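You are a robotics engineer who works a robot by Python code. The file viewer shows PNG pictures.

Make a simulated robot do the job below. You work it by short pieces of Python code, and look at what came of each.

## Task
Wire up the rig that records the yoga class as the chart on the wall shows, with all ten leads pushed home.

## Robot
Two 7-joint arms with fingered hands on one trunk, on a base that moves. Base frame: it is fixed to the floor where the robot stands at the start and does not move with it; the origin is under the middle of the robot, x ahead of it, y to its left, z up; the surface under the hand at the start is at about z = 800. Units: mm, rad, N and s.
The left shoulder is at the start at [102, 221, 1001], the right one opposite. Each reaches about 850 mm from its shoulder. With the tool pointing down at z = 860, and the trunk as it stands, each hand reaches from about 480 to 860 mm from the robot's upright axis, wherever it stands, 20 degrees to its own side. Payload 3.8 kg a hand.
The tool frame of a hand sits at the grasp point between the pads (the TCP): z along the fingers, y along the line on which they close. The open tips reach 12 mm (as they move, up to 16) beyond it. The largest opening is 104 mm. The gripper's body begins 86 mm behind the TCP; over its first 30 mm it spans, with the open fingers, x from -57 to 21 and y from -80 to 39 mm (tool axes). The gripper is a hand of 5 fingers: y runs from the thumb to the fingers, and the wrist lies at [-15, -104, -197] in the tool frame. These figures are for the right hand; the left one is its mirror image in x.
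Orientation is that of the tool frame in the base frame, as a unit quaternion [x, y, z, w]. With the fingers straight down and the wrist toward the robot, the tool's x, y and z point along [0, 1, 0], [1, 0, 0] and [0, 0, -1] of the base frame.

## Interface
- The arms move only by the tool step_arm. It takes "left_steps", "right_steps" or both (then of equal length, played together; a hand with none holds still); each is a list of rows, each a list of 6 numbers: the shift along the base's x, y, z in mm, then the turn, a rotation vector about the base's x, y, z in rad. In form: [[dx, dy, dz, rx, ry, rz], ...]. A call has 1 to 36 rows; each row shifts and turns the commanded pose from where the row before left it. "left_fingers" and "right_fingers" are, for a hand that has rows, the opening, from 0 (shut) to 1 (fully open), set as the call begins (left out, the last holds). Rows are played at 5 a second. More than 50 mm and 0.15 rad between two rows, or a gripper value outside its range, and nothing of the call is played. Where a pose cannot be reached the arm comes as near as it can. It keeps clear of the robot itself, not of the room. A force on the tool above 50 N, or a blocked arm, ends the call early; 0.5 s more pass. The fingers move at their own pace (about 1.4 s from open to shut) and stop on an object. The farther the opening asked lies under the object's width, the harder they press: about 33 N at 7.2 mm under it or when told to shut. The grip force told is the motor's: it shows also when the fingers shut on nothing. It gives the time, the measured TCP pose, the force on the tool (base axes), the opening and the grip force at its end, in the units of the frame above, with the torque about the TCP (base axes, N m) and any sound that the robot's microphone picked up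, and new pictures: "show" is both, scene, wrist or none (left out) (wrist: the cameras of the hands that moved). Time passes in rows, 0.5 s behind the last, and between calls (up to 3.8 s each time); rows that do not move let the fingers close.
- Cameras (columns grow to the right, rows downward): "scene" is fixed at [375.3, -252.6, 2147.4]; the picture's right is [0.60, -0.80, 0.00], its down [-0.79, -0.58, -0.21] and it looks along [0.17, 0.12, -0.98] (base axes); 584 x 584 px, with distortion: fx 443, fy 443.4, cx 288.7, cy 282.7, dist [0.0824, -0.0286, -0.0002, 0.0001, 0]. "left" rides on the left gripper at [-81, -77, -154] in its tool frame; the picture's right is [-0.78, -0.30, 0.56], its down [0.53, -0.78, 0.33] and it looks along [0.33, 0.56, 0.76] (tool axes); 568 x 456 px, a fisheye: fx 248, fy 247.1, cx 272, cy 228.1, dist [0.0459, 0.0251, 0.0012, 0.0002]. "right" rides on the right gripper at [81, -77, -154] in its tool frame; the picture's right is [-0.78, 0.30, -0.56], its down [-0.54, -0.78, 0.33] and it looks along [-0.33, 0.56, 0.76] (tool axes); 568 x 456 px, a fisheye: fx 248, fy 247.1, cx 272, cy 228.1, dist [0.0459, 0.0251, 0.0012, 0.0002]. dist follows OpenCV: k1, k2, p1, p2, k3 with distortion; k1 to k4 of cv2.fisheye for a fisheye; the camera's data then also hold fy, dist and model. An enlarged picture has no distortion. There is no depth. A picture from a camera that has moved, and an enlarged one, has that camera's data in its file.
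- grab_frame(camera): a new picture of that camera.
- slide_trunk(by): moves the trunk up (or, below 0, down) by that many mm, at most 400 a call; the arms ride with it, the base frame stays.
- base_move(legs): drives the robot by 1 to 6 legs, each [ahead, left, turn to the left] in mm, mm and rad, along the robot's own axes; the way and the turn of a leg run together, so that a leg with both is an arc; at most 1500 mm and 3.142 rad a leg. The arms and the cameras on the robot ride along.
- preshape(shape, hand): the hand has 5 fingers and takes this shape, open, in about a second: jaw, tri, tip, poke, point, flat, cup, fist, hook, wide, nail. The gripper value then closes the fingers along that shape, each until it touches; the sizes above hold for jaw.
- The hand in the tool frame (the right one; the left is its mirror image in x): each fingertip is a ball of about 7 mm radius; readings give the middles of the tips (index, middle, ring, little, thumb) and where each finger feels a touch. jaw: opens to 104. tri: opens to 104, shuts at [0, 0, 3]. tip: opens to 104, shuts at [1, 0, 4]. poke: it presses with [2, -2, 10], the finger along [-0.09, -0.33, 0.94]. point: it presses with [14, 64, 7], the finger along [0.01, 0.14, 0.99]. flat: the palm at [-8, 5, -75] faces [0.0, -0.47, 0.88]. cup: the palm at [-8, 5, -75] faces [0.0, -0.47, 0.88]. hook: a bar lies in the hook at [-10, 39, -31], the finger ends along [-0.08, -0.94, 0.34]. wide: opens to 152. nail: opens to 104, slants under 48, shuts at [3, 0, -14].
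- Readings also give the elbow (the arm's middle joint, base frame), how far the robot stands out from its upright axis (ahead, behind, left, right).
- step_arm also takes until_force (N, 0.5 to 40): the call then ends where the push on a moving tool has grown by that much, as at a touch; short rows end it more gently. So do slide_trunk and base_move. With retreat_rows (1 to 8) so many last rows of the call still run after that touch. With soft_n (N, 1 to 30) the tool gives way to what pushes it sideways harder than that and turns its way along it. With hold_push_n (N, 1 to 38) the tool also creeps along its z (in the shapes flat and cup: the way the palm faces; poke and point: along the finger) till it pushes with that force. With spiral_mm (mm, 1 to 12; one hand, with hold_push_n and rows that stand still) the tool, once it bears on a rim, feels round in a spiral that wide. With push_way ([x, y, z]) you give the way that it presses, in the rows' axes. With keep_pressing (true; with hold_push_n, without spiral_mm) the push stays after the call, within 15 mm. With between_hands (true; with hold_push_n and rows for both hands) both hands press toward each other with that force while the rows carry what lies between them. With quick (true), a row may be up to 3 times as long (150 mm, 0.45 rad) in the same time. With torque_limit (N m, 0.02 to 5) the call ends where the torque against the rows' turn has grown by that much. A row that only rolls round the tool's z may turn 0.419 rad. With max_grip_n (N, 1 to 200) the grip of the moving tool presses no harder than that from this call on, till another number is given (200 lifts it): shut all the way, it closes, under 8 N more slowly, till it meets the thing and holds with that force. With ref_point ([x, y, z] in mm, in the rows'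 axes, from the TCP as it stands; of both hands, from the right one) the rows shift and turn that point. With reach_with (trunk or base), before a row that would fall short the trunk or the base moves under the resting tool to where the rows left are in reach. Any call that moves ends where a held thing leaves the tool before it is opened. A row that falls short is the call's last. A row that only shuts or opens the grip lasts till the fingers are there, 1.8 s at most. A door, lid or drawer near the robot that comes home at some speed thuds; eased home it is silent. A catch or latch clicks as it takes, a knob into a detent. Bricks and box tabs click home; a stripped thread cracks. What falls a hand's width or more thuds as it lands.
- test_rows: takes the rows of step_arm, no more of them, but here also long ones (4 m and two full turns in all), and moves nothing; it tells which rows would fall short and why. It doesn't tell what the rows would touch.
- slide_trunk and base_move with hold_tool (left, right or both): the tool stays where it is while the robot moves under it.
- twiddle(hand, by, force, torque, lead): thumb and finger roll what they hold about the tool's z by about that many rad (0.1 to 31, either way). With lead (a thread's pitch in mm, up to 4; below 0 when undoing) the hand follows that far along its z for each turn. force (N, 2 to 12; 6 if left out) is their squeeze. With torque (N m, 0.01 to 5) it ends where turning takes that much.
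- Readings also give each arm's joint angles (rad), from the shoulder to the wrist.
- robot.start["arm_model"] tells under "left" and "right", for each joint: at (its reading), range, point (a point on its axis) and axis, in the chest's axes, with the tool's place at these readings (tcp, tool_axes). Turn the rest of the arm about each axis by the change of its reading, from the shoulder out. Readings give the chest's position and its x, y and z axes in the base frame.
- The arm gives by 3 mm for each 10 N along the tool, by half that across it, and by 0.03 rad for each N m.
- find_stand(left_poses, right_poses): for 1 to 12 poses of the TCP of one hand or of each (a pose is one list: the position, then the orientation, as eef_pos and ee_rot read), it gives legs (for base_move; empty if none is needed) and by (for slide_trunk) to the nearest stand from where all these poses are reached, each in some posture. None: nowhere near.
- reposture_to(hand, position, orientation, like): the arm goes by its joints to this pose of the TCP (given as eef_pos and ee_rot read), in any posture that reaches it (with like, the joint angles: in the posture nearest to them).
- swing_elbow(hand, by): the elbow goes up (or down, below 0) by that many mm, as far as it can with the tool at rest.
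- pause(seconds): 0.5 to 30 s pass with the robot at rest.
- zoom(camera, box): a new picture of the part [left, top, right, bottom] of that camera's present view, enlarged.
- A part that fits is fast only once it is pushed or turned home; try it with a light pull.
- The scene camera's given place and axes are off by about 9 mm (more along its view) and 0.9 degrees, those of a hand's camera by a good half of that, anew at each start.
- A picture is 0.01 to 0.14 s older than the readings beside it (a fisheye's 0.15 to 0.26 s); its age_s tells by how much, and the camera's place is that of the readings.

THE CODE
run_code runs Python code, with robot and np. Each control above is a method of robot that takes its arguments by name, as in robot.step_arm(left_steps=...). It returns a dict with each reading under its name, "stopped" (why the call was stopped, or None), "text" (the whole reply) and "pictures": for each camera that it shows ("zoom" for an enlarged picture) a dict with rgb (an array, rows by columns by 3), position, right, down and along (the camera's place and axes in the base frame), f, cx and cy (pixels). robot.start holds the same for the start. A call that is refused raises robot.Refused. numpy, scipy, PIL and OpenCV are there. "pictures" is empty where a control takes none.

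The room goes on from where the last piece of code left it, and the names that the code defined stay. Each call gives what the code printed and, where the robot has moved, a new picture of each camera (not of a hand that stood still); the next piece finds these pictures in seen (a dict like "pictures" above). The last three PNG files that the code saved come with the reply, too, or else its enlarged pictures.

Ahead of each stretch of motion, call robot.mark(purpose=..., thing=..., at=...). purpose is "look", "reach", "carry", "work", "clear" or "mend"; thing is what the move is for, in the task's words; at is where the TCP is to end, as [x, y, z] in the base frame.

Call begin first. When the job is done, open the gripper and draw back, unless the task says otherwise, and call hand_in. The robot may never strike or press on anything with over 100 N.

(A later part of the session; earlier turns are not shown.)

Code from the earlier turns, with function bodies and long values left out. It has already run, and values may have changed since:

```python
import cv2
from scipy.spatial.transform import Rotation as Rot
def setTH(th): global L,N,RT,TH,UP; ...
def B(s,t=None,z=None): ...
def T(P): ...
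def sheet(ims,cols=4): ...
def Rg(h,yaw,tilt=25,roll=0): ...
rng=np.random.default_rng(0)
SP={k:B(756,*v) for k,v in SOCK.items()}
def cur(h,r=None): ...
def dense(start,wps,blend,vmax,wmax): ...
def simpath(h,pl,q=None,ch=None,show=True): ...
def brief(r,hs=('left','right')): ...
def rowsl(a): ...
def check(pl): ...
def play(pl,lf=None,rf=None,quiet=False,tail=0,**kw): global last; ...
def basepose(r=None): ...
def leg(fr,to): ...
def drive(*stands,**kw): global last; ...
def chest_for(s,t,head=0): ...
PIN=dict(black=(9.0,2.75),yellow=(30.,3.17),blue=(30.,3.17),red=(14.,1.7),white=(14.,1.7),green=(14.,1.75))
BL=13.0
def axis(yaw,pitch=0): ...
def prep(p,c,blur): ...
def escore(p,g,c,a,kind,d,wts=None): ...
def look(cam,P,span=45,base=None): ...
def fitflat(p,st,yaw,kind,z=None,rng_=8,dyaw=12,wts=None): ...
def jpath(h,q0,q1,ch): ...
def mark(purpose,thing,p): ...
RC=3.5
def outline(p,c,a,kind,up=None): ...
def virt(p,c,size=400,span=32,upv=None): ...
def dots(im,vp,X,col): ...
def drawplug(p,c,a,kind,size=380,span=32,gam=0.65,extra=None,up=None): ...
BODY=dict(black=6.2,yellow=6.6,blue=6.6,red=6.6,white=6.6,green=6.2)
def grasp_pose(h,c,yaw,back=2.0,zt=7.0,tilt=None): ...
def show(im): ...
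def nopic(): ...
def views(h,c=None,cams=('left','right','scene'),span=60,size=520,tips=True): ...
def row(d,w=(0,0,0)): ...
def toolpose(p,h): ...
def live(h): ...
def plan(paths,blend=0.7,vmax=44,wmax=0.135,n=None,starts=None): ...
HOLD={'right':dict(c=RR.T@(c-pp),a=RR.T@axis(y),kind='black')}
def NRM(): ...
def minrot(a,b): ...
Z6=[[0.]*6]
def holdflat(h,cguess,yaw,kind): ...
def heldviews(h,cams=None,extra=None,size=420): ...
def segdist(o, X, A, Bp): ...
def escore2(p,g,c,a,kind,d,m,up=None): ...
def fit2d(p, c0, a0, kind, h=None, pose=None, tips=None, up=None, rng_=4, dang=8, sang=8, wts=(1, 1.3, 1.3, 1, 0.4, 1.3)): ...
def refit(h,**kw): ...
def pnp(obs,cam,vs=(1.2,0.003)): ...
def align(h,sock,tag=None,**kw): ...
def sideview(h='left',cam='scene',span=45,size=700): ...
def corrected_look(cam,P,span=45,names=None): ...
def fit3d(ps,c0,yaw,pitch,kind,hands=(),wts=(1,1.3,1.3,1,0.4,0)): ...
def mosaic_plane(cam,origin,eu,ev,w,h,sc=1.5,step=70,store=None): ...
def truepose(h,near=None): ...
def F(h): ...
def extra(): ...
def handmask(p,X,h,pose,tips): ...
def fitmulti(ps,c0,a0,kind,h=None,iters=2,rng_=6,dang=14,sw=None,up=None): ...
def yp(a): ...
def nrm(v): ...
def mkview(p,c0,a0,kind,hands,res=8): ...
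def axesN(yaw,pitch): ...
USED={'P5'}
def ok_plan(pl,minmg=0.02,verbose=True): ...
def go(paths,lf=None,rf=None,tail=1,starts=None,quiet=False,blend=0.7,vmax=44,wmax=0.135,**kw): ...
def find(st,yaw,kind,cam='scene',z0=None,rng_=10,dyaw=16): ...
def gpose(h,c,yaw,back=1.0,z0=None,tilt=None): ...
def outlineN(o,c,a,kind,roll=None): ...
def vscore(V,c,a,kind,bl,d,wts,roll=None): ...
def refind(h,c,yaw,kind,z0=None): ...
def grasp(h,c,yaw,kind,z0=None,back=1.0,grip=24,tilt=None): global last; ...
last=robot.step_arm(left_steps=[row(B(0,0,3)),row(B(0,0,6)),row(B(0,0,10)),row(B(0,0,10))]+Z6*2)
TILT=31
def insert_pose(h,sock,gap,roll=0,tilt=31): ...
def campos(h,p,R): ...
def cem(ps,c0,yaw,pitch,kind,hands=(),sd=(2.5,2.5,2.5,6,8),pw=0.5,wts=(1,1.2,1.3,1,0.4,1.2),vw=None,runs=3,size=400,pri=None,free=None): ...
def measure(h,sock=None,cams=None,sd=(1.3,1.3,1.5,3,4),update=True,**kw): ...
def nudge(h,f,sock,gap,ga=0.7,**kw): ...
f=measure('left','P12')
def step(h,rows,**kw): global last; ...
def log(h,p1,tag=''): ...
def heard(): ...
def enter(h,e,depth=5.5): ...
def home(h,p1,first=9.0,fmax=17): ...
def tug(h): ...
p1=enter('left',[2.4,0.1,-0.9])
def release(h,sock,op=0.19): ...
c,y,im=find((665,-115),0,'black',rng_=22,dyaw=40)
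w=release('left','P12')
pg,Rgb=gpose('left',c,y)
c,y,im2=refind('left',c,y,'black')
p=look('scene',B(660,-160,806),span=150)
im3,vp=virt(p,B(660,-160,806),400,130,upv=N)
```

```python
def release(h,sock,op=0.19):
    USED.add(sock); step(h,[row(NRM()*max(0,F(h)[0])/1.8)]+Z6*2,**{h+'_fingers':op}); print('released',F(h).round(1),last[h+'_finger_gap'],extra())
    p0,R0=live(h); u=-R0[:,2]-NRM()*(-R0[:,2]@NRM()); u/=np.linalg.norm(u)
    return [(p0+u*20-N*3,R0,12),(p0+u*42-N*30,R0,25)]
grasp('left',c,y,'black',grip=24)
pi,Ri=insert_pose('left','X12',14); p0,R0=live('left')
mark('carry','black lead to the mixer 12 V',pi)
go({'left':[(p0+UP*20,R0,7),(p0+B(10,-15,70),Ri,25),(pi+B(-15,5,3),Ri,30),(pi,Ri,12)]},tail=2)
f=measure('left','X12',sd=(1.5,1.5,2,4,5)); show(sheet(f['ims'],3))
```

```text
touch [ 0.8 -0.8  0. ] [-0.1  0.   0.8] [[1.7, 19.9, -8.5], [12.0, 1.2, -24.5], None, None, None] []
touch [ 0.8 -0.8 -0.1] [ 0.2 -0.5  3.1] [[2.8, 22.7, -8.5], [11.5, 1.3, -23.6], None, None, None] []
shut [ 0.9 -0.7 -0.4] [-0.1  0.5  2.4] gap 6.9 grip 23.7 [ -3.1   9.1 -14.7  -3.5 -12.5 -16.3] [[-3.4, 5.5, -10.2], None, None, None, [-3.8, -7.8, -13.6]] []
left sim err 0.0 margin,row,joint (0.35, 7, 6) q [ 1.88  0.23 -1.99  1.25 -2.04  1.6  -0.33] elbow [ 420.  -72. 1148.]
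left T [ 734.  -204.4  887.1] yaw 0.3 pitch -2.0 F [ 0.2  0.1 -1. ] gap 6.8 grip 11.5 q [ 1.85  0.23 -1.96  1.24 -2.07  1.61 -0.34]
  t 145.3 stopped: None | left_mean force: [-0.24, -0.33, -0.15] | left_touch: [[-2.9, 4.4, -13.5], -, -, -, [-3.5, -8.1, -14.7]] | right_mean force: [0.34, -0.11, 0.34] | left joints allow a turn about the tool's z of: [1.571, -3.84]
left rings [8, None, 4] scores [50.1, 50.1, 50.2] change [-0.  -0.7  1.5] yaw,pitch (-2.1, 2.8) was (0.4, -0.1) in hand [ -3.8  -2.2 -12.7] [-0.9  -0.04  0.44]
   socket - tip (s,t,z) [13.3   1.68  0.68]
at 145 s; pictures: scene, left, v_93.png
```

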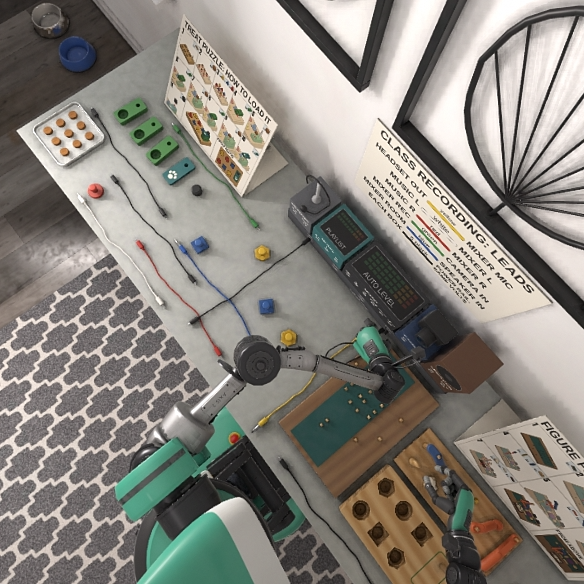

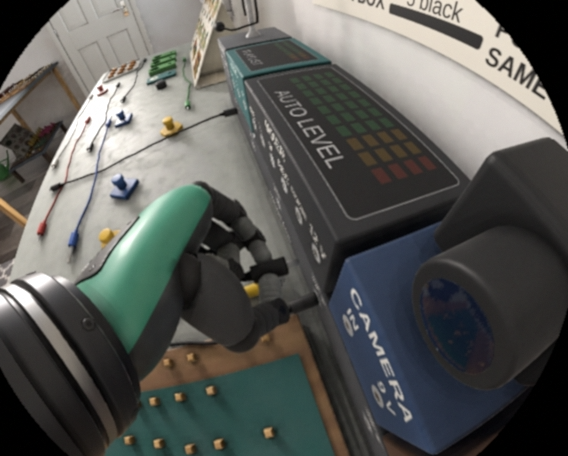

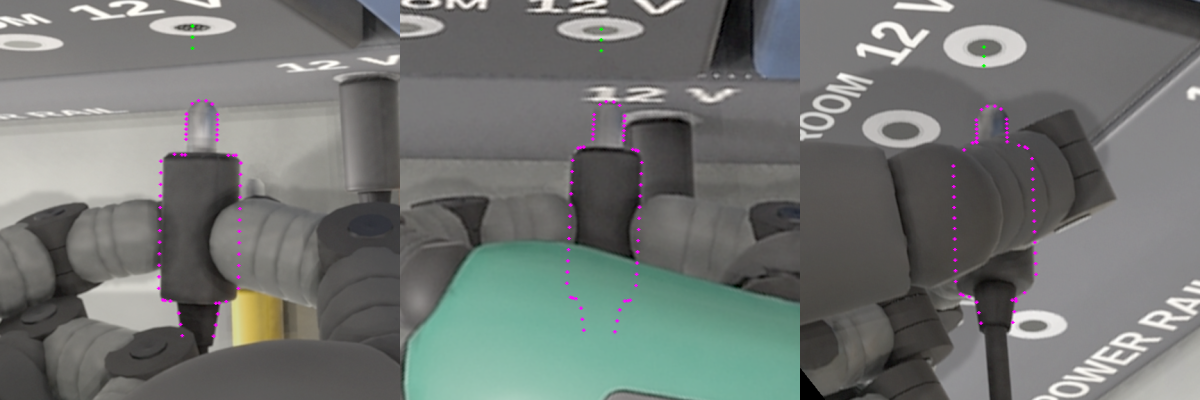

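```python
def seat(h,sock,f,thing,gap=3.0,tol=1.6,depth=5.5,first=10.5,**kw):
    mark('work',thing,f['tp']+N*(f['e'][0]+PIN[HOLD[h]['kind']][0]))
    nudge(h,f,sock,gap); f=measure(h,sock,sd=(1,1,1,2,2),**kw); ims=f['ims']
    if np.linalg.norm(f['e'][1:])>tol: show(sheet(ims,3)); print('NOT ENTERED'); return False,f
    p1=enter(h,f['e'],depth); ok=False
    if -F(h)[0]<5.5 and np.linalg.norm(F(h)[1:])<4.5:
        ok=home(h,p1,first)
        if ok: ok=tug(h)>1.0
    pp=SP[sock]-N*14
    for cam in(h,'scene','left' if h=='right' else 'right'):
        p=look(cam,pp,span=36)
        if p is not None: ims.append((255*(virt(p,pp,400,36,upv=N)[0]/255.)**0.65).astype('uint8'))
    show(sheet(ims,3)); print('SEATED' if ok else 'NOT SEATED'); return ok,f
ok,f=seat('left','X12',f,'push black lead into the mixer 12 V')
```

```text
left T [ 744.  -203.6  890.5] yaw 1.7 pitch -3.6 F [ 0.1 -1.2 -0.4] gap 6.8 grip 10.9 q [ 1.84  0.19 -1.95  1.13 -2.04  1.62 -0.4 ]
  t 146.5 stopped: None | left_mean force: [0.02, -0.11, -0.16] | left_touch: [[-3.7, 5.2, -13.0], -, -, -, [-2.9, -7.2, -15.2]] | right_mean force: [0.42, 0.24, -0.03] | left joints allow a turn about the tool's z of: [2.618, -1.047]
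left rings [4, None, 4] scores [51.7, 44.1, 49.4] change [ 0.2 -0.7  0.8] yaw,pitch (0.0, 1.8) was (-0.5, 1.1) in hand [ -4.3  -2.8 -13.3] [-0.9  -0.03  0.43]
   socket - tip (s,t,z) [ 2.83  0.63 -2.67]
NOT ENTERED
at 147 s; pictures: scene, left, v_97.png
```

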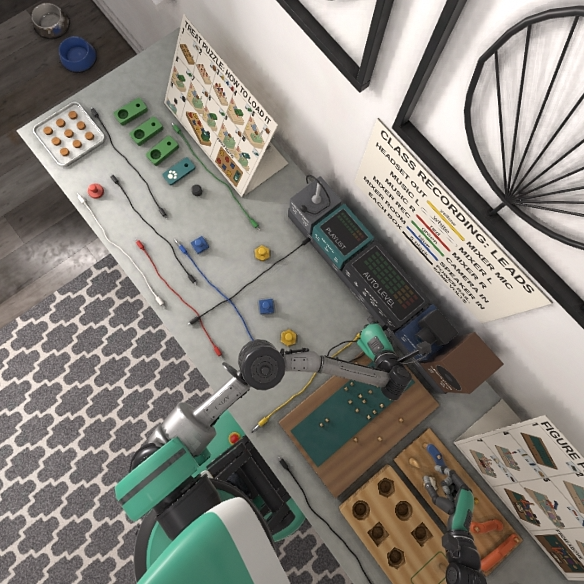

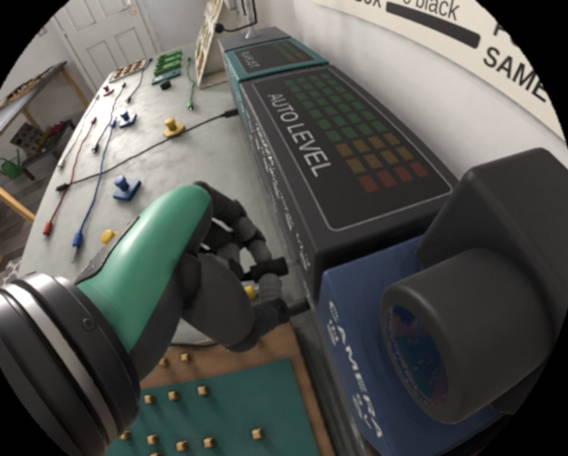

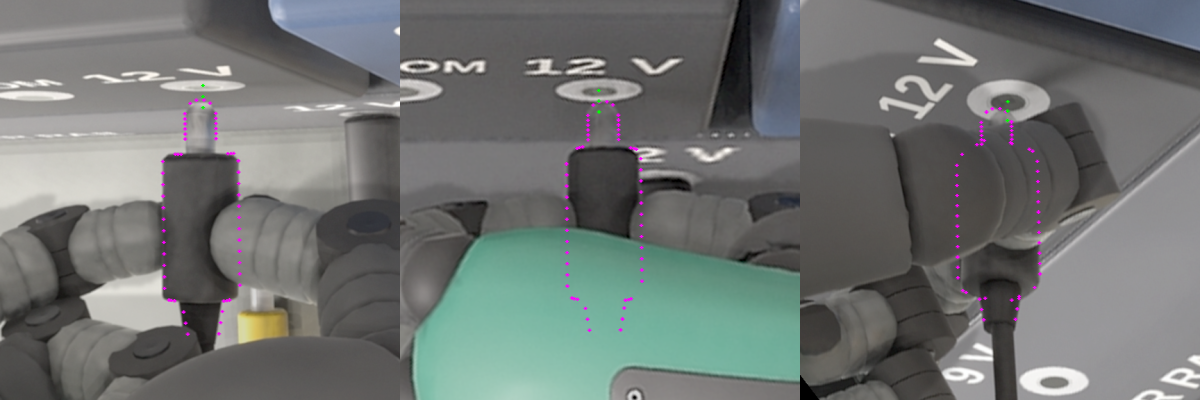

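```python
def finish(h,sock,e,depth=5.5,first=10.5,ims=None,fin=5.5):
    p1=enter(h,e,depth); ok=False; ims=list(ims or [])
    if -F(h)[0]<fin and np.linalg.norm(F(h)[1:])<4.5:
        ok=home(h,p1,first)
        if ok: ok=tug(h)>1.0
    pp=SP[sock]-N*14
    for cam in(h,'scene','left' if h=='right' else 'right'):
        p=look(cam,pp,span=36)
        if p is not None: ims.append((255*(virt(p,pp,400,36,upv=N)[0]/255.)**0.65).astype('uint8'))
    show(sheet(ims,3)); print('SEATED' if ok else 'NOT SEATED'); return ok
ok=finish('left','X12',[2.83,0.6,-1.9])
```

```text
enter 8.3 [ 7.1 -0.6 -3.2] F [-3.2  0.3 -0.1] gap 6.6 grip 23.9 [ -3.8   8.7 -13.3  -2.3 -12.6 -15. ] []
push [14.9 -0.4 -2. ] F [-10.7  -0.8  -0.8] gap 6.6 grip 24.2 [ -3.5   8.8 -13.9  -1.7 -11.9 -15.3] ['heard: snap']
tug [-3.9 -1.  -0.3] F [ 3.3 -1.7 -0.9] gap 5.9 grip 24.2 [ -4.4   8.9 -12.3  -4.4 -13.2 -16.6] []
SEATED
at 151 s; pictures: scene, left, v_98.png
```

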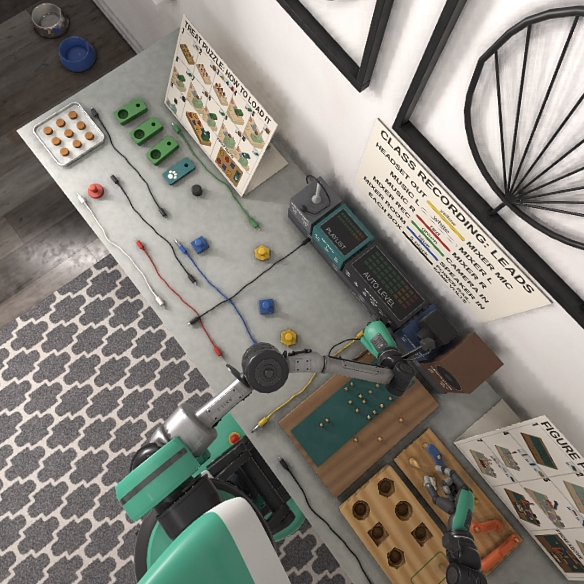

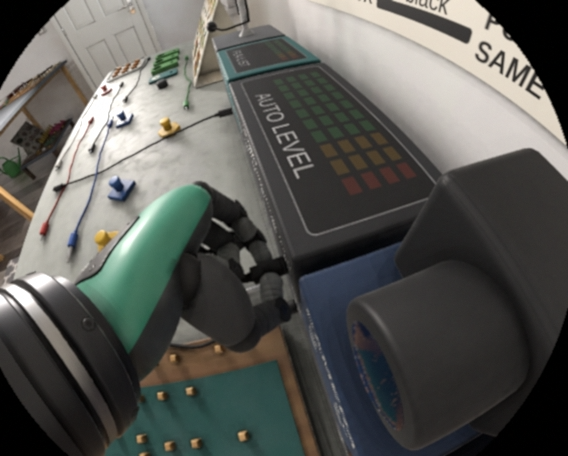

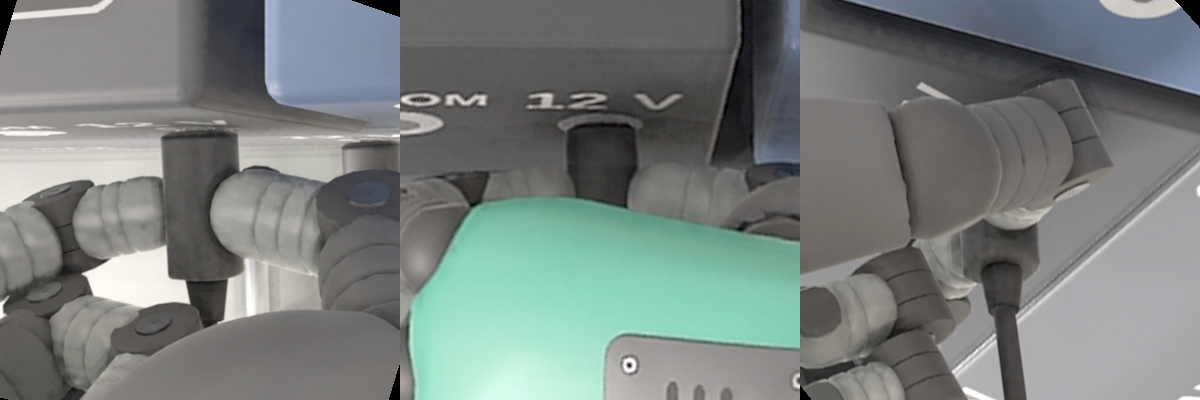

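```python
pl_=corrected_look('left',B(790,-286,985),span=60); ps_=look('scene',B(790,-286,985),span=60); pr_=corrected_look('right',B(790,-286,985),span=60)
ims=[]; VP={}
for k,p in(('l',pl_),('s',ps_),('r',pr_)):
    im,vp=virt(p,B(790,-286,985),500,55,upv=N if k!='r' else UP); im=(255*(im/255.)**0.55).astype('uint8'); VP[k]=vp
    dots(im,vp,[B(782,-286+19*np.cos(a),985+19*np.sin(a)) for a in np.linspace(0,6.28,24)],(255,0,255)); ims.append(im)
mark('clear','black lead at the mixer 12 V',B(590,-195,950))
w=release('left','X12')
go({'left':w+[(B(650,-200,965),Rg('left',-45,36)),(B(590,-195,950),Rg('left',-90,42))]},lf=0.24,tail=0)
c,y,im=find((298,-318),90,'black'); ims.append(im)
mark('reach','black power lead for the speaker',c)
last=robot.preshape(shape='nail',hand='right')
drive((-110,-200))
show(sheet(ims,4))
```

```text
released [-0.3 -0.2  0.4] 20.7 []
left sim err 0.0 margin,row,joint (0.34, 13, 4) q [ 1.46  1.3  -1.37  2.1  -1.76  0.61 -2.05] elbow [ 234.  160. 1095.]
left T [ 590.1 -193.9  950.9] yaw -90.1 pitch 10.9 F [-0.1  0.1 -0.3] gap 25.1 grip 0.0 q [ 2.16  1.25 -2.15  2.09 -1.68  0.42 -2.  ]
  t 156.4 stopped: None | left joints allow a turn about the tool's z of: [0.0, -5.76]
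scene black [ 299.  -320.5  806.2] 89.8 score 34.0
base [-111.9 -197.3] -0.26
left T [406.2 -61.8 952. ] yaw -90.5 pitch 10.9 F [ 1.   0.4 -0.7] gap 25.1 grip 0.1 q [ 2.16  1.25 -2.15  2.09 -1.69  0.42 -2.  ]
right T [ 404.9 -420.6  936.6] yaw 89.6 pitch 10.8 F [ 0.1  0.2 -0.6] gap 102.1 grip 0.0 q [ 1.7   1.45 -1.68  2.   -1.36  0.52 -2.51]
  t 159.6 stopped: None |
at 160 s; pictures: scene, right, left, v_101.png
```

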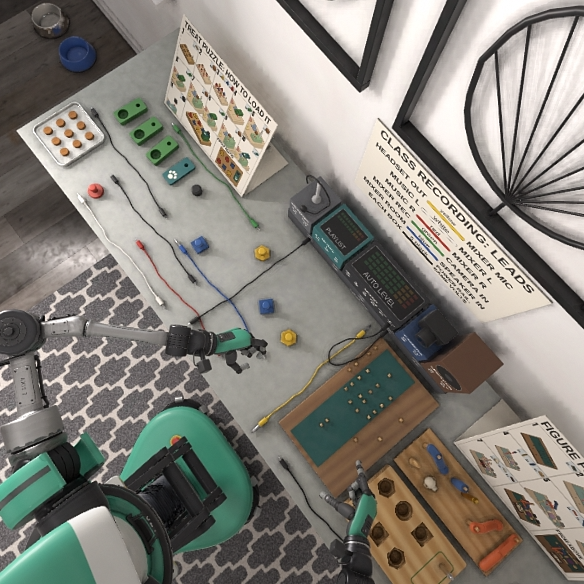

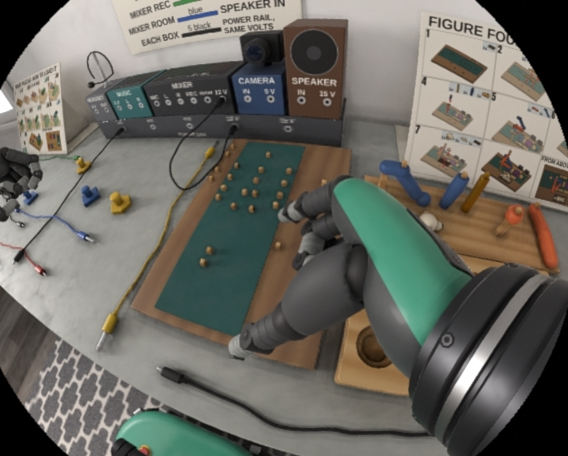

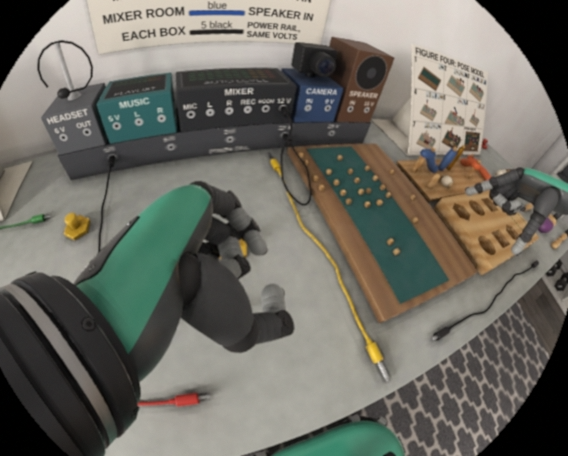

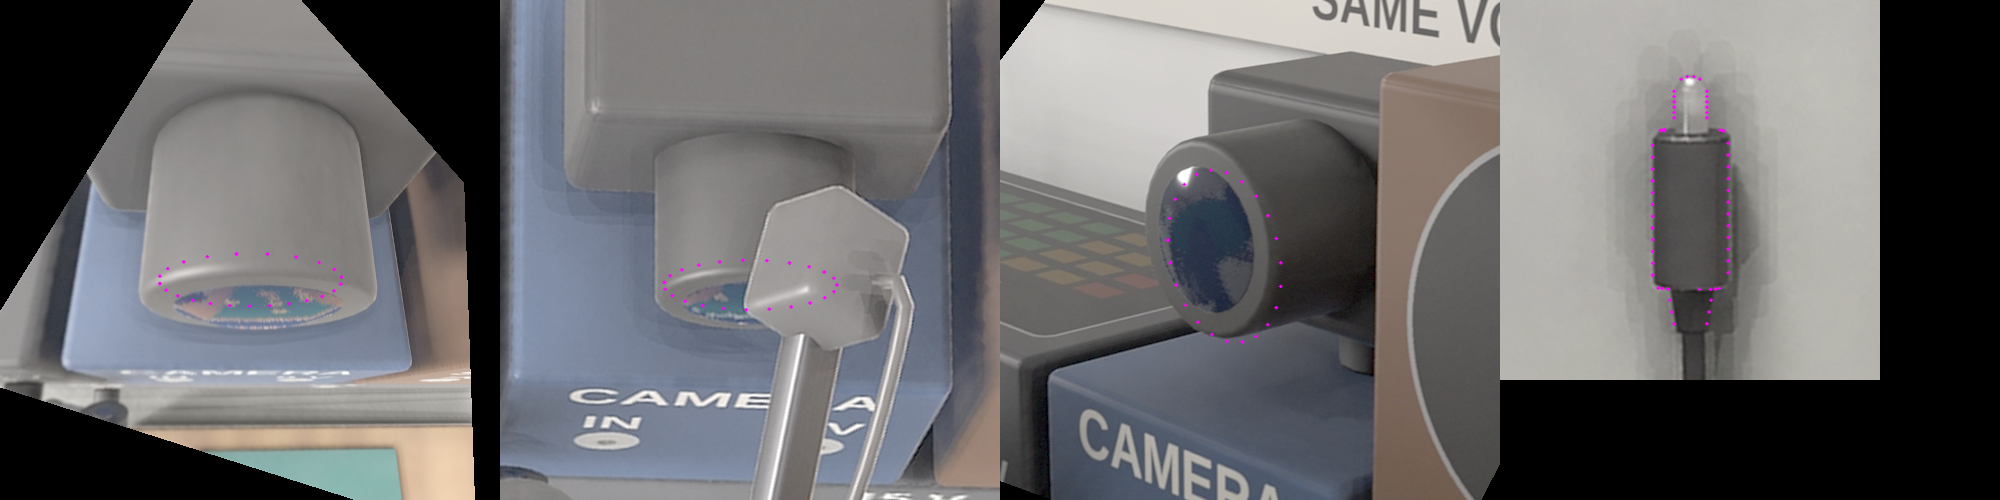

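```python
pg,Rgb=gpose('right',c,y)
go({'right':[(pg+B(0,-25,85),Rgb,30),(pg+UP*45,Rgb,25),(pg+UP*20,Rgb,14)]},rf=0.22,tail=3)
c,y,im=refind('right',c,y,'black'); print(last['right_fingertips'])
p=look('left',c,span=80); im2=virt(p,c,400,70,upv=UP)[0]
show(sheet([im,im2],2))
```

```text
right sim err 0.0 margin,row,joint (0.07, 7, 4) q [ 0.81  1.31 -1.16  2.37 -2.6   0.69 -1.62] elbow [  13. -696. 1047.]
right T [ 301.1 -316.5  818. ] yaw 89.9 pitch 0.4 F [ 0.6  0.5 -0.4] gap 23.2 grip 0.0 q [ 1.49  1.33 -1.85  2.37 -2.68  0.62 -1.41]
  t 162.6 stopped: None | left_mean force: [0.05, -0.16, 0.02] | right_mean force: [-0.23, -0.27, 0.25] | right joints allow a turn about the tool's z of: [5.411, -0.524]
right sees [ 300.9 -319.1  806.2] (91.5, -0.0) moved [1.9 1.4 0. ] [26.5, 18.2] roll 31
[[2.6, 19.0, -14.4], [-8.4, -4.2, -46.7], [-25.4, -6.3, -54.2], [-36.2, -7.5, -62.1], [1.6, -19.2, -14.5]]
at 163 s; pictures: scene, right, left, v_102.png
```

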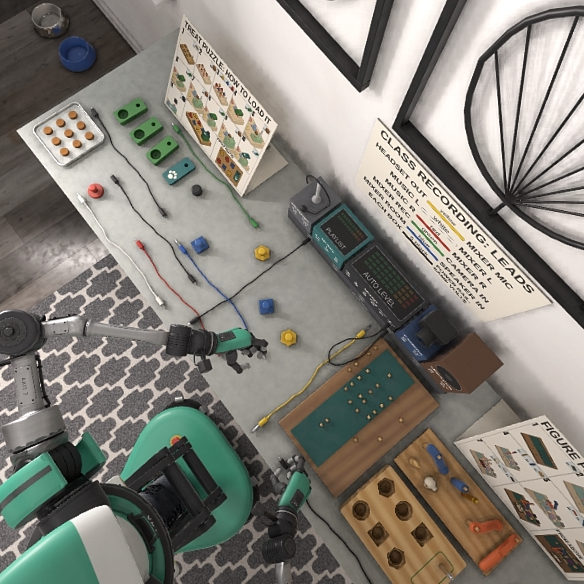

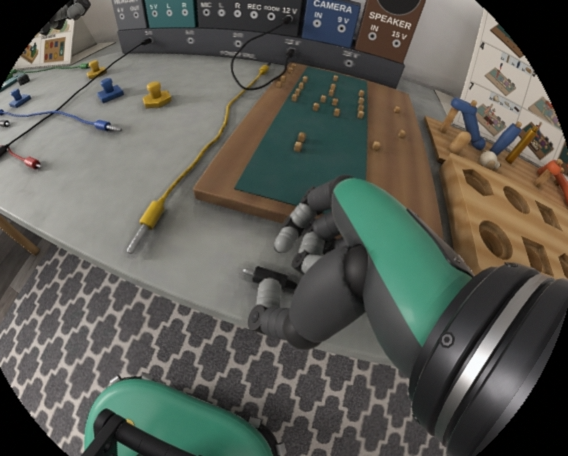

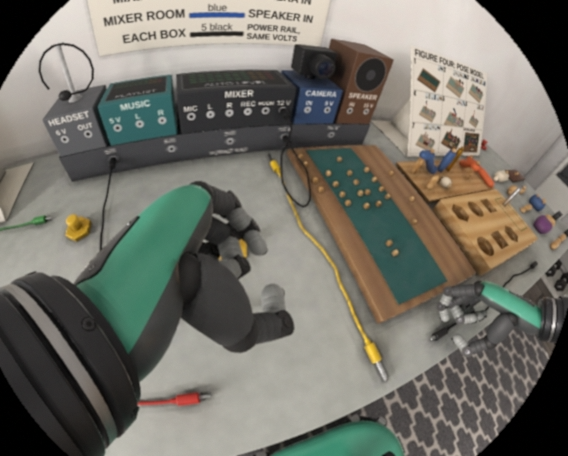

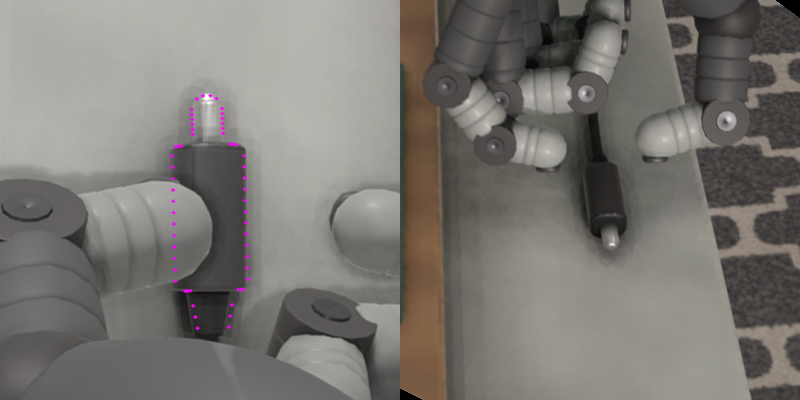

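```python
grasp('right',c,90.5,'black',grip=24)
p0,R0=live('right'); mark('carry','black lead to the speaker 15 V',SP['S15']-N*30)
go({'right':[(p0+UP*20,R0,7),(B(305,-350,900),Rg('right',80,33),30),(B(320,-440,1020),Rg('right',45,42)),(B(345,-540,1150),Rg('right',0,65),36),(B(355,-560,1265),Rg('right',0,82),22),(B(425,-372,1280),Rg('right',0,82),20)]},tail=3)
f=measure('right',cams=('right',),sd=(1.5,1.5,1.5,4,4))
p=look('left',B(390,-372,880),span=160); im,vp=virt(p,B(390,-372,880),400,130,upv=UP); dots(im,vp,[B(385,-372,z) for z in range(818,1000,20)],(255,0,255))
show(sheet(f['ims']+[im],2))
```

```text
touch [-0.2  0.6 -1.2] [ 0.1 -0.3  2.4] [[-3.1, 21.6, -7.9], [-11.8, -0.1, -24.4], None, None, [-1.9, -21.5, -7.4]] []
shut [ 1.5  0.6 -1.1] [ 0.9 -0.2  4.1] gap 9.9 grip 23.9 [  4.2   9.9 -14.3   2.8 -13.7 -14.9] [[0.8, 8.0, -10.9], [-9.7, 10.9, -26.4], None, None, [1.8, -8.9, -13.7]] []
right sim err 149.6 margin,row,joint (0.0, 7, 4) q [ 2.49  0.68 -1.77  2.09 -2.37  1.99 -0.01] elbow [ 130. -582. 1280.]
right hand would fall short: row 8, 9, 10, 11, 12, 13, 14, 15, 16, 17, 18, 19, 20, 21, 22, 23, 24 (row 8: joint 4 at its end (1 is at the shoulder); short by 21.0 mm and 0.07 rad; another posture of the arm reaches the last pose; with reach_with the robot looks for a place from which the rows are in reach)
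right fingertips at the last pose, as now bent (base frame): [[298.0, -475.0, 1284.0], [269.
Traceback (most recent call last):
  File "code78", line 4, in <module>
    go({'right':[(p0+UP*20,R0,7),(B(305,-350,900),Rg('right',80,33),30),(B(320,-440,1020),Rg('right',45,42)),(B(345,-540,1150),Rg('right',0,65),36),(B(355,-560,1265),Rg('right',0,82),22),(B(425,-372,1280),Rg('right',0,82),20)]},tail=3)
    ~~^^^^^^^^^^^^^^^^^^^^^^^^^^^^^^^^^^^^^^^^^^^^^^^^^^^^^^^^^^^^^^^^^^^^^^^^^^^^^^^^^^^^^^^^^^^^^^^^^^^^^^^^^^^^^^^^^^^^^^^^^^^^^^^^^^^^^^^^^^^^^^^^^^^^^^^^^^^^^^^^^^^^^^^^^^^^^^^^^^^^^^^^^^^^^^^^^^^^^^^^^^^^^^^^^^^^^^^^^^^^^^^^^^^^^
  File "code65", line 12, in go
    if not ok_plan(pl,verbose=not quiet): raise RuntimeError('path not in reach')
                                          ^^^^^^^^^^^^^^^^^^^^^^^^^^^^^^^^^^^^^^^
RuntimeError: path not in reach
at 166 s; pictures: scene, right
```

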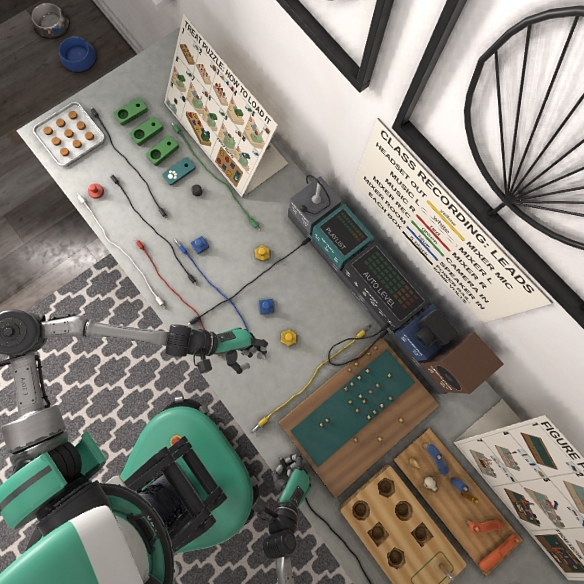

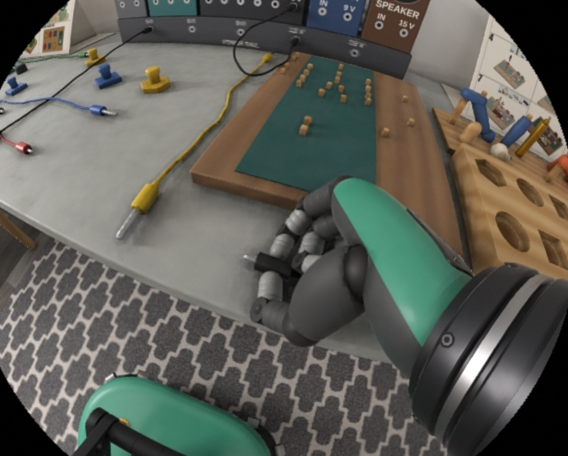

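```python
def W(h,s,t,z,yaw,tilt=None,v=44,roll=0): return (B(s,t,z),Rg(h,yaw,tilt or TILT,roll),v)
def trial(h,w):
    pl=plan({h:w}); q,Ps=simpath(h,pl[h]); print('   ',len(pl[h]['rows']),check(pl)['text'][:130].replace('\n',' | '))
p0,R0=live('right'); h='right'
cands=[[(p0+UP*20,R0,7),W(h,330,-340,890,75,30,30),W(h,385,-400,1000,35,35),W(h,420,-470,1130,0,55,36),W(h,425,-470,1265,0,75,22),W(h,430,-372,1280,0,78,20)],
[(p0+UP*20,R0,7),W(h,315,-330,880,60,28,30),W(h,370,-360,980,10,30),W(h,420,-420,1120,-15,52,36),W(h,425,-440,1265,-15,75,22),W(h,430,-372,1280,-10,78,20)],
[(p0+UP*20,R0,7),W(h,330,-330,880,80,28,30),W(h,410,-380,990,50,32),W(h,450,-450,1130,20,55,36),W(h,445,-450,1265,10,78,22),W(h,430,-372,1280,0,82,20)]]
for w in cands: trial(h,w)
nopic()
```

```text
right sim err 0.0 margin,row,joint (0.01, 28, 6) q [ 2.48  0.67 -1.74  2.05 -2.32  1.98 -0.07] elbow [ 132. -580. 1281.]
    30 every row is in reach | right fingertips at the last pose, as now bent (base frame): [[304.0, -476.0, 1285.0], [274.0, -454.0, 1280.
right sim err 16.4 margin,row,joint (0.0, 7, 4) q [ 2.66  0.49 -1.96  1.92 -2.11  2.01  0.1 ] elbow [ 120. -535. 1326.]
    31 right hand would fall short: row 8 (row 8: joint 4 at its end (1 is at the shoulder); short by 8.0 mm and 0.052 rad; another postu
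right sim err 2.3 margin,row,joint (0.0, 26, 6) q [ 2.44  0.68 -1.73  2.08 -2.41  2.   -0.04] elbow [ 137. -582. 1272.]
    28 every row is in reach | right fingertips at the last pose, as now bent (base frame): [[303.0, -477.0, 1284.0], [274.0, -455.0, 1276.
at 166 s; pictures: scene
```

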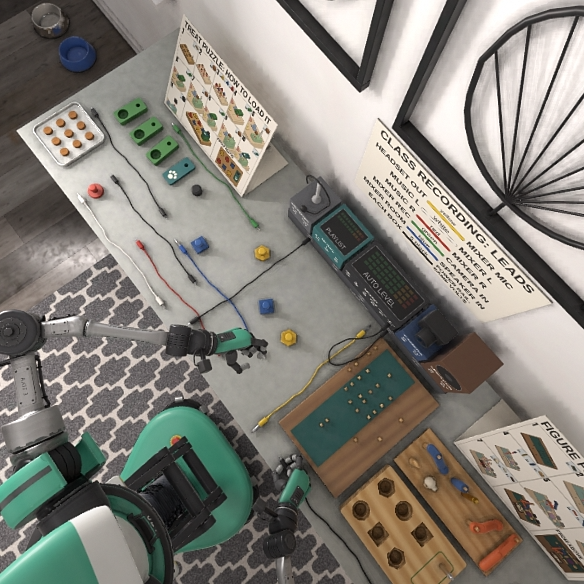

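```python
w=[(p0+UP*20,R0,7),W(h,330,-340,890,75,30,30),W(h,385,-400,1000,35,35),W(h,420,-470,1130,8,57,36),W(h,428,-465,1265,12,80,22),W(h,432,-366,1280,15,82,20)]
go({'right':w},tail=3)
f=measure('right',cams=('right',),sd=(1.5,1.5,1.5,4,4))
p=look('left',B(390,-372,880),span=160); im,vp=virt(p,B(390,-372,880),400,130,upv=UP); dots(im,vp,[B(390,-376,z) for z in range(818,1000,20)],(255,0,255))
show(sheet(f['ims']+[im],2))
```

```text
right sim err 0.0 margin,row,joint (0.02, 9, 4) q [ 2.22  0.87 -1.47  2.2  -2.54  1.79 -0.24] elbow [ 131. -626. 1217.]
right T [ 431.2 -366.7 1278. ] yaw 15.8 pitch 50.6 F [1.5 0.4 0. ] gap 5.7 grip 10.7 q [ 2.15  0.88 -1.41  2.21 -2.57  1.81 -0.28]
  t 172.4 stopped: None | left_mean force: [-0.01, -0.12, 0.17] | right_mean force: [-0.07, 0.18, -0.14] | right_touch: [[4.1, 5.1, -12.3], -, -, -, [3.2, -7.4, -14.0]] | right joints allow a turn about the tool's z of: [4.712, -0.524]
right rings [5] scores [24.8, 24.8, 25.4] change [ 0.2 -0.3 -0.4] yaw,pitch (14.5, 50.5) was (15.4, 52.5) in hand [  2.7  -1.1 -11.2] [0.86 0.01 0.52]
at 175 s; pictures: scene, right, v_106.png
```

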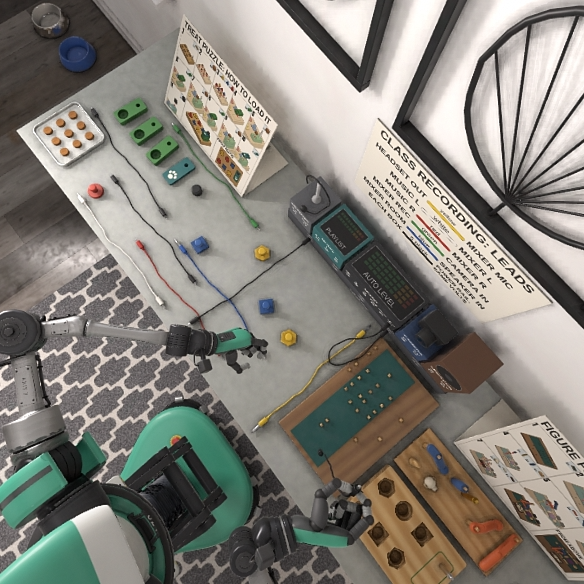

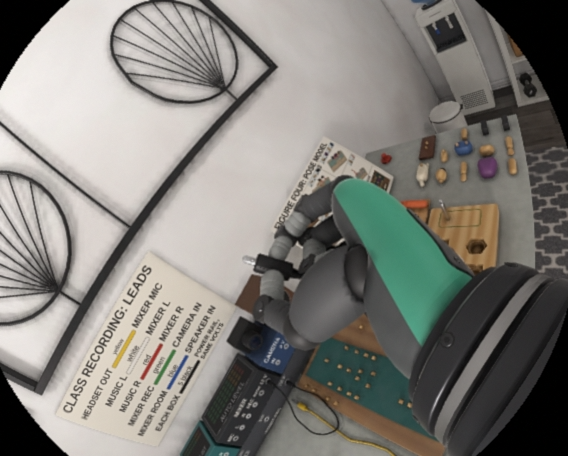

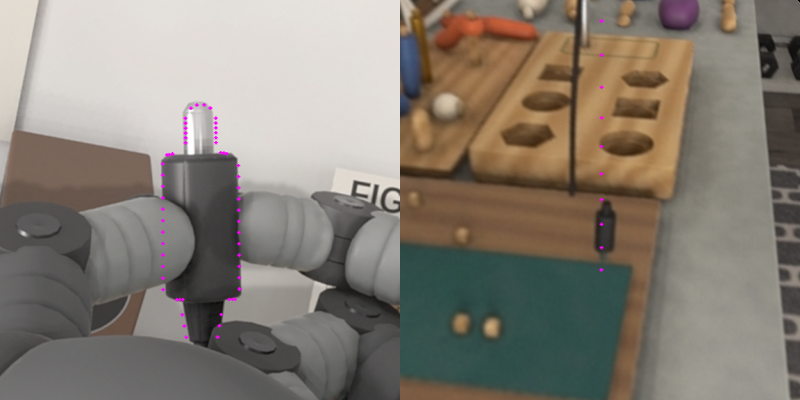

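```python
go({'right':[W(h,435,-368,1225,15,82,18),W(h,525,-372,1183,10,76,25),W(h,565,-385,1110,5,60,30),W(h,610,-400,1020,0,45,34)]},tail=0)
drive((72,-200),hold_tool='right')
pi,Ri=insert_pose('right','S15',14,roll=5)
go({'right':[(B(680,-415,930),Ri,34),(pi+B(-10,0,6),Ri,25),(pi,Ri,10)]},tail=2)
f=measure('right','S15',sd=(1.5,1.5,2,4,5)); show(sheet(f['ims'],3))
```

```text
right sim err 0.0 margin,row,joint (0.21, 0, 6) q [ 2.02  0.42 -1.9   1.3  -2.24  1.55 -0.39] elbow [ 217. -514. 1182.]
right T [ 611.2 -401.2 1020.1] yaw 0.1 pitch 14.1 F [-0.8  0.1 -0.6] gap 5.8 grip 11.0 q [ 1.9   0.45 -1.73  1.31 -2.38  1.61 -0.45]
  t 182.9 stopped: None | right_touch: [[3.8, 4.4, -12.1], -, -, -, [2.7, -8.1, -13.8]] | right joints allow a turn about the tool's z of: [4.363, -1.222]
base [  76.2 -201.2] 0.2
left T [593.6 -63.5 955.9] yaw -90.3 pitch 11.1 F [ 0.   0.  -0.4] gap 25.1 grip 0.0 q [ 2.17  1.26 -2.14  2.1  -1.67  0.44 -2.  ]
right T [ 612.1 -402.5 1019.6] yaw -0.2 pitch 14.3 F [-0.1 -0.4 -0.4] gap 6.0 grip 10.4 q [ 1.97  0.79 -1.72  2.13 -2.29  1.99 -0.12]
  t 187.1 stopped: None | right_touch: [[4.5, 4.5, -12.7], -, -, -, [3.0, -7.5, -14.1]]
right sim err 0.0 margin,row,joint (0.05, 0, 6) q [ 1.87  0.56 -1.93  1.48 -2.16  1.51 -0.37] elbow [ 395. -556. 1141.]
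right T [ 735.4 -419.1  894.3] yaw 0.9 pitch 0.2 F [ 0.1 -1.1  0. ] gap 6.2 grip 10.9 q [ 1.85  0.58 -1.89  1.48 -2.19  1.53 -0.39]
  t 189.6 stopped: None | left_mean force: [-0.31, -0.1, 0.2] | right_mean force: [0.13, -0.17, -0.35] | right_touch: [[4.3, 4.8, -12.9], -, -, -, [3.9, -8.0, -14.7]] | right joints allow a turn about the tool's z of: [3.84, -1.222]
right rings [4, None, 8] scores [48.7, 51.6, 51.1] change [ 0.6 -0.1 -1.1] yaw,pitch (1.4, 2.7) was (0.2, 0.2) in hand [  2.7  -0.9 -10. ] [ 0.88 -0.01  0.48]
   socket - tip (s,t,z) [13.75  0.96 -3.88]
at 190 s; pictures: scene, right, left, v_110.png
```

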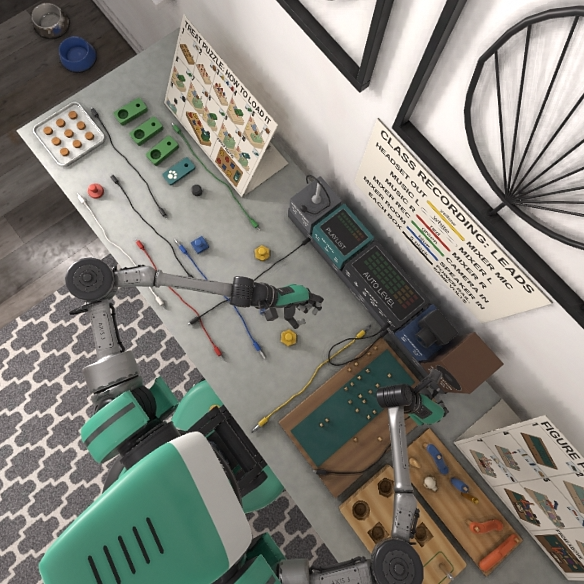

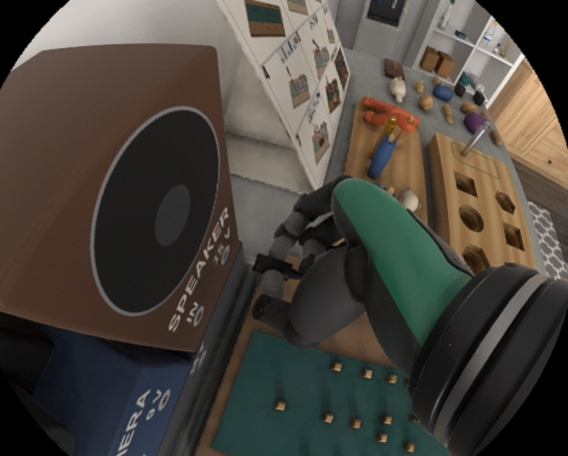

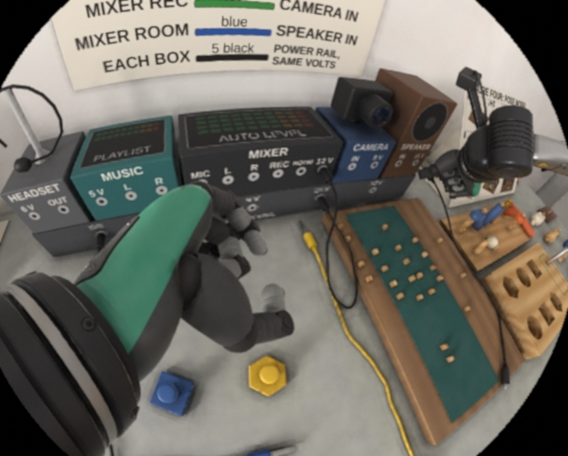

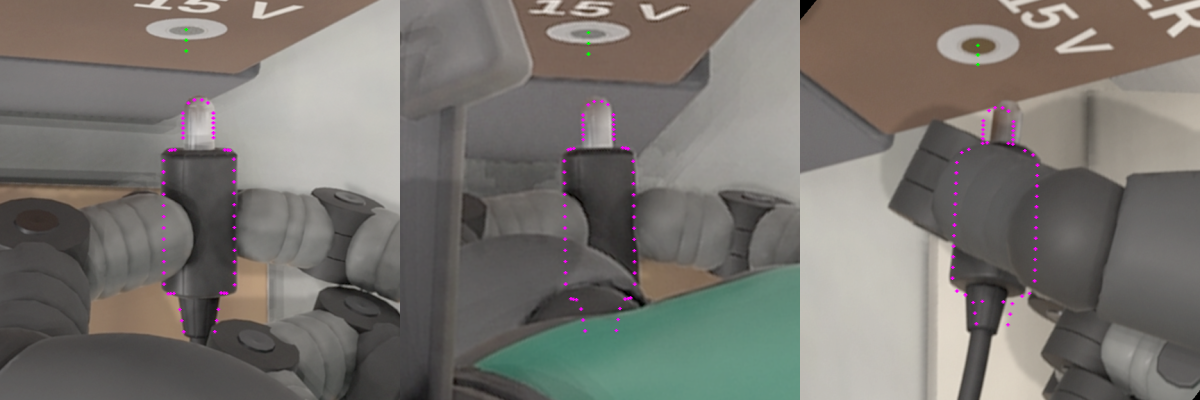

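```python
import inspect
def outlineN(o,c,a,kind,roll=None):
    v=nrm(c-o); w=nrm(np.cross(a,v)); u=np.cross(w,a); e2=nrm(UP-(a@UP)[:,None]*a); e1=np.cross(a,e2); dot=lambda x,y:(x*y).sum(-1,keepdims=True)
    if roll is not None:
        r=np.radians(roll)[:,None]; e1,e2=np.cos(r)*e1+np.sin(r)*e2,-np.sin(r)*e1+np.cos(r)*e2
    pl,pr=PIN[kind]; rb=BODY[kind]; X=[];Nn=[];lab=[]
    sup=lambda d,sh=0:(rb-RC)*(np.tanh(8*dot(d,e1))*e1+np.tanh(8*dot(d,e2))*e2)+(RC-sh)*d
    for sg in(1,-1):
        s_=sup(sg*w)
        for k in np.linspace(-BL+2,BL-1.5,12): X.append(c+k*a+s_); Nn.append(sg*w); lab.append(0)
        for k in np.linspace(BL+2.5,BL+pl-2.5,6 if pl<20 else 10): X.append(c+k*a+sg*pr*w); Nn.append(sg*w); lab.append(1)
        for k in (2.5,4,5.5,7): X.append(c-(BL+k)*a+sg*(rb-2.65-0.135*k)*w); Nn.append(sg*w); lab.append(4)
    av=dot(a,v)
    for e,lb in((1,2),(-1,3)):
        side=np.where(e*av<0,1.,-1.)
        for ph in(-1.1,-.85,-.6,.6,.85,1.1): X.append(c+e*(BL-0.1)*a+sup(np.sin(ph)*w+side*np.cos(ph)*u,0.5)); Nn.append(e*a); lab.append(lb)
    f=nrm(a-av*v)
    for ph in(-0.9,-0.45,0,0.45,0.9): d=np.cos(ph)*f+np.sin(ph)*w; X.append(c+(BL+pl-pr)*a+pr*d); Nn.append(d); lab.append(5)
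    return np.stack(X,1),np.stack(Nn,1),np.array(lab)
def handmask(p,X,h,pose,tips):
    pp,RR=pose; sx=np.array([1 if h=='right' else -1,1,1]); W_=lambda v:pp+RR@np.array(v,float)
    ti,tt=np.array(tips[0]),np.array(tips[4]); own=p.get('cam')==h or np.linalg.norm(p['position']-pp)<230; k=0 if own else -1.3
    if last[h+'_shape']=='nail':
        caps=[(tt,tt+[0,-22,-3],9.0),(tt+[0,-22,-3],tt+[0,-26,-35],10.2),(tt+[0,-24,-42],sx*[0,-45,-90],17),(ti,ti+[0,17,-2],7.7),(ti+[0,17,-2],ti+[0,30,-20],9.5),(sx*[-12,-30,-95],sx*[-5,35,-65],26),(sx*[-9,0,-33],sx*[-9,28,-33],9.5),(sx*[-9,0,-33],sx*[-9,-4,-50],8.5)]
    else:
        caps=[(tt,tt+[0,-14,-8],10.0),(tt+[0,-14,-8],tt+sx*[3,-22,-35],11),(tt+sx*[3,-22,-35],sx*[0,-50,-90],18),(ti,ti+[0,13,-9],8.0),(ti+[0,13,-9],ti+[0,28,-28],9.5),(sx*[-12,-30,-95],sx*[-5,35,-65],26)]
    ok=np.ones(len(X),bool)
    for A,Bp,r in caps: ok&=segdist(p['position'],X,W_(A),W_(Bp))>r+k
    return ok
WT=(0.8,1.3,1.2,1,1.0,1.4)
_measure=measure
def measure(h,sock=None,**kw): kw.setdefault('wts',WT); return _measure(h,sock,**kw)
f=measure('right','S15',sd=(1.3,1.3,1.6,3,6)); show(sheet(f['ims'],3))
```

```text
right rings [4, None, 8] scores [70.9, 70.8, 70.9] change [ 0.5  0.  -0.1] yaw,pitch (2.5, 8.1) was (1.4, 2.7) in hand [ 3.1 -0.9 -9.7] [ 0.92 -0.04  0.4 ]
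   socket - tip (s,t,z) [13.5   0.55 -5.92]
at 190 s; pictures: v_114.png
```

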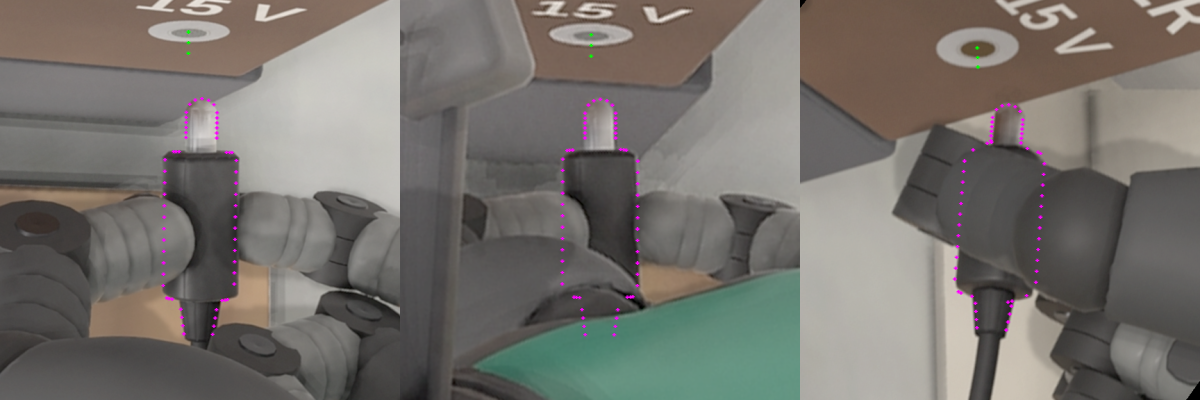

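```python
import inspect
mark('work','black lead into SPEAKER 15V',f['tp']+N*(f['e'][0]+9.5)-UP*6)
nudge('right',f,'S15',3.0,0.85)
f=measure('right','S15',sd=(1,1,1,2,3))
print(campos('right',*cur('right')), F('right'))
show(sheet(f['ims'],3))
```

```text
right T [ 743.6 -417.2  888.5] yaw -1.2 pitch -6.7 F [ 0.3 -0.8 -0.2] gap 6.5 grip 11.1 q [ 1.83  0.48 -1.86  1.29 -2.08  1.57 -0.52]
  t 190.9 stopped: None | left_mean force: [-0.66, 0.08, 0.13] | right_mean force: [-0.13, 0.29, -0.27] | right_touch: [[4.0, 4.5, -12.9], -, -, -, [3.1, -7.9, -13.6]] | right joints allow a turn about the tool's z of: [1.396, -2.618]
right rings [0, None, 8] scores [57.6, 57.6, 57.8] change [-0.3  0.5  0.2] yaw,pitch (1.2, 2.8) was (0.4, 1.2) in hand [ 3.4 -1.  -9.9] [ 0.93 -0.06  0.37]
   socket - tip (s,t,z) [ 2.56 -1.15 -0.69]
[ 755.94 -348.24 1082.01] [-0.2   0.25 -0.27]
at 191 s; pictures: scene, right, v_118.png
```

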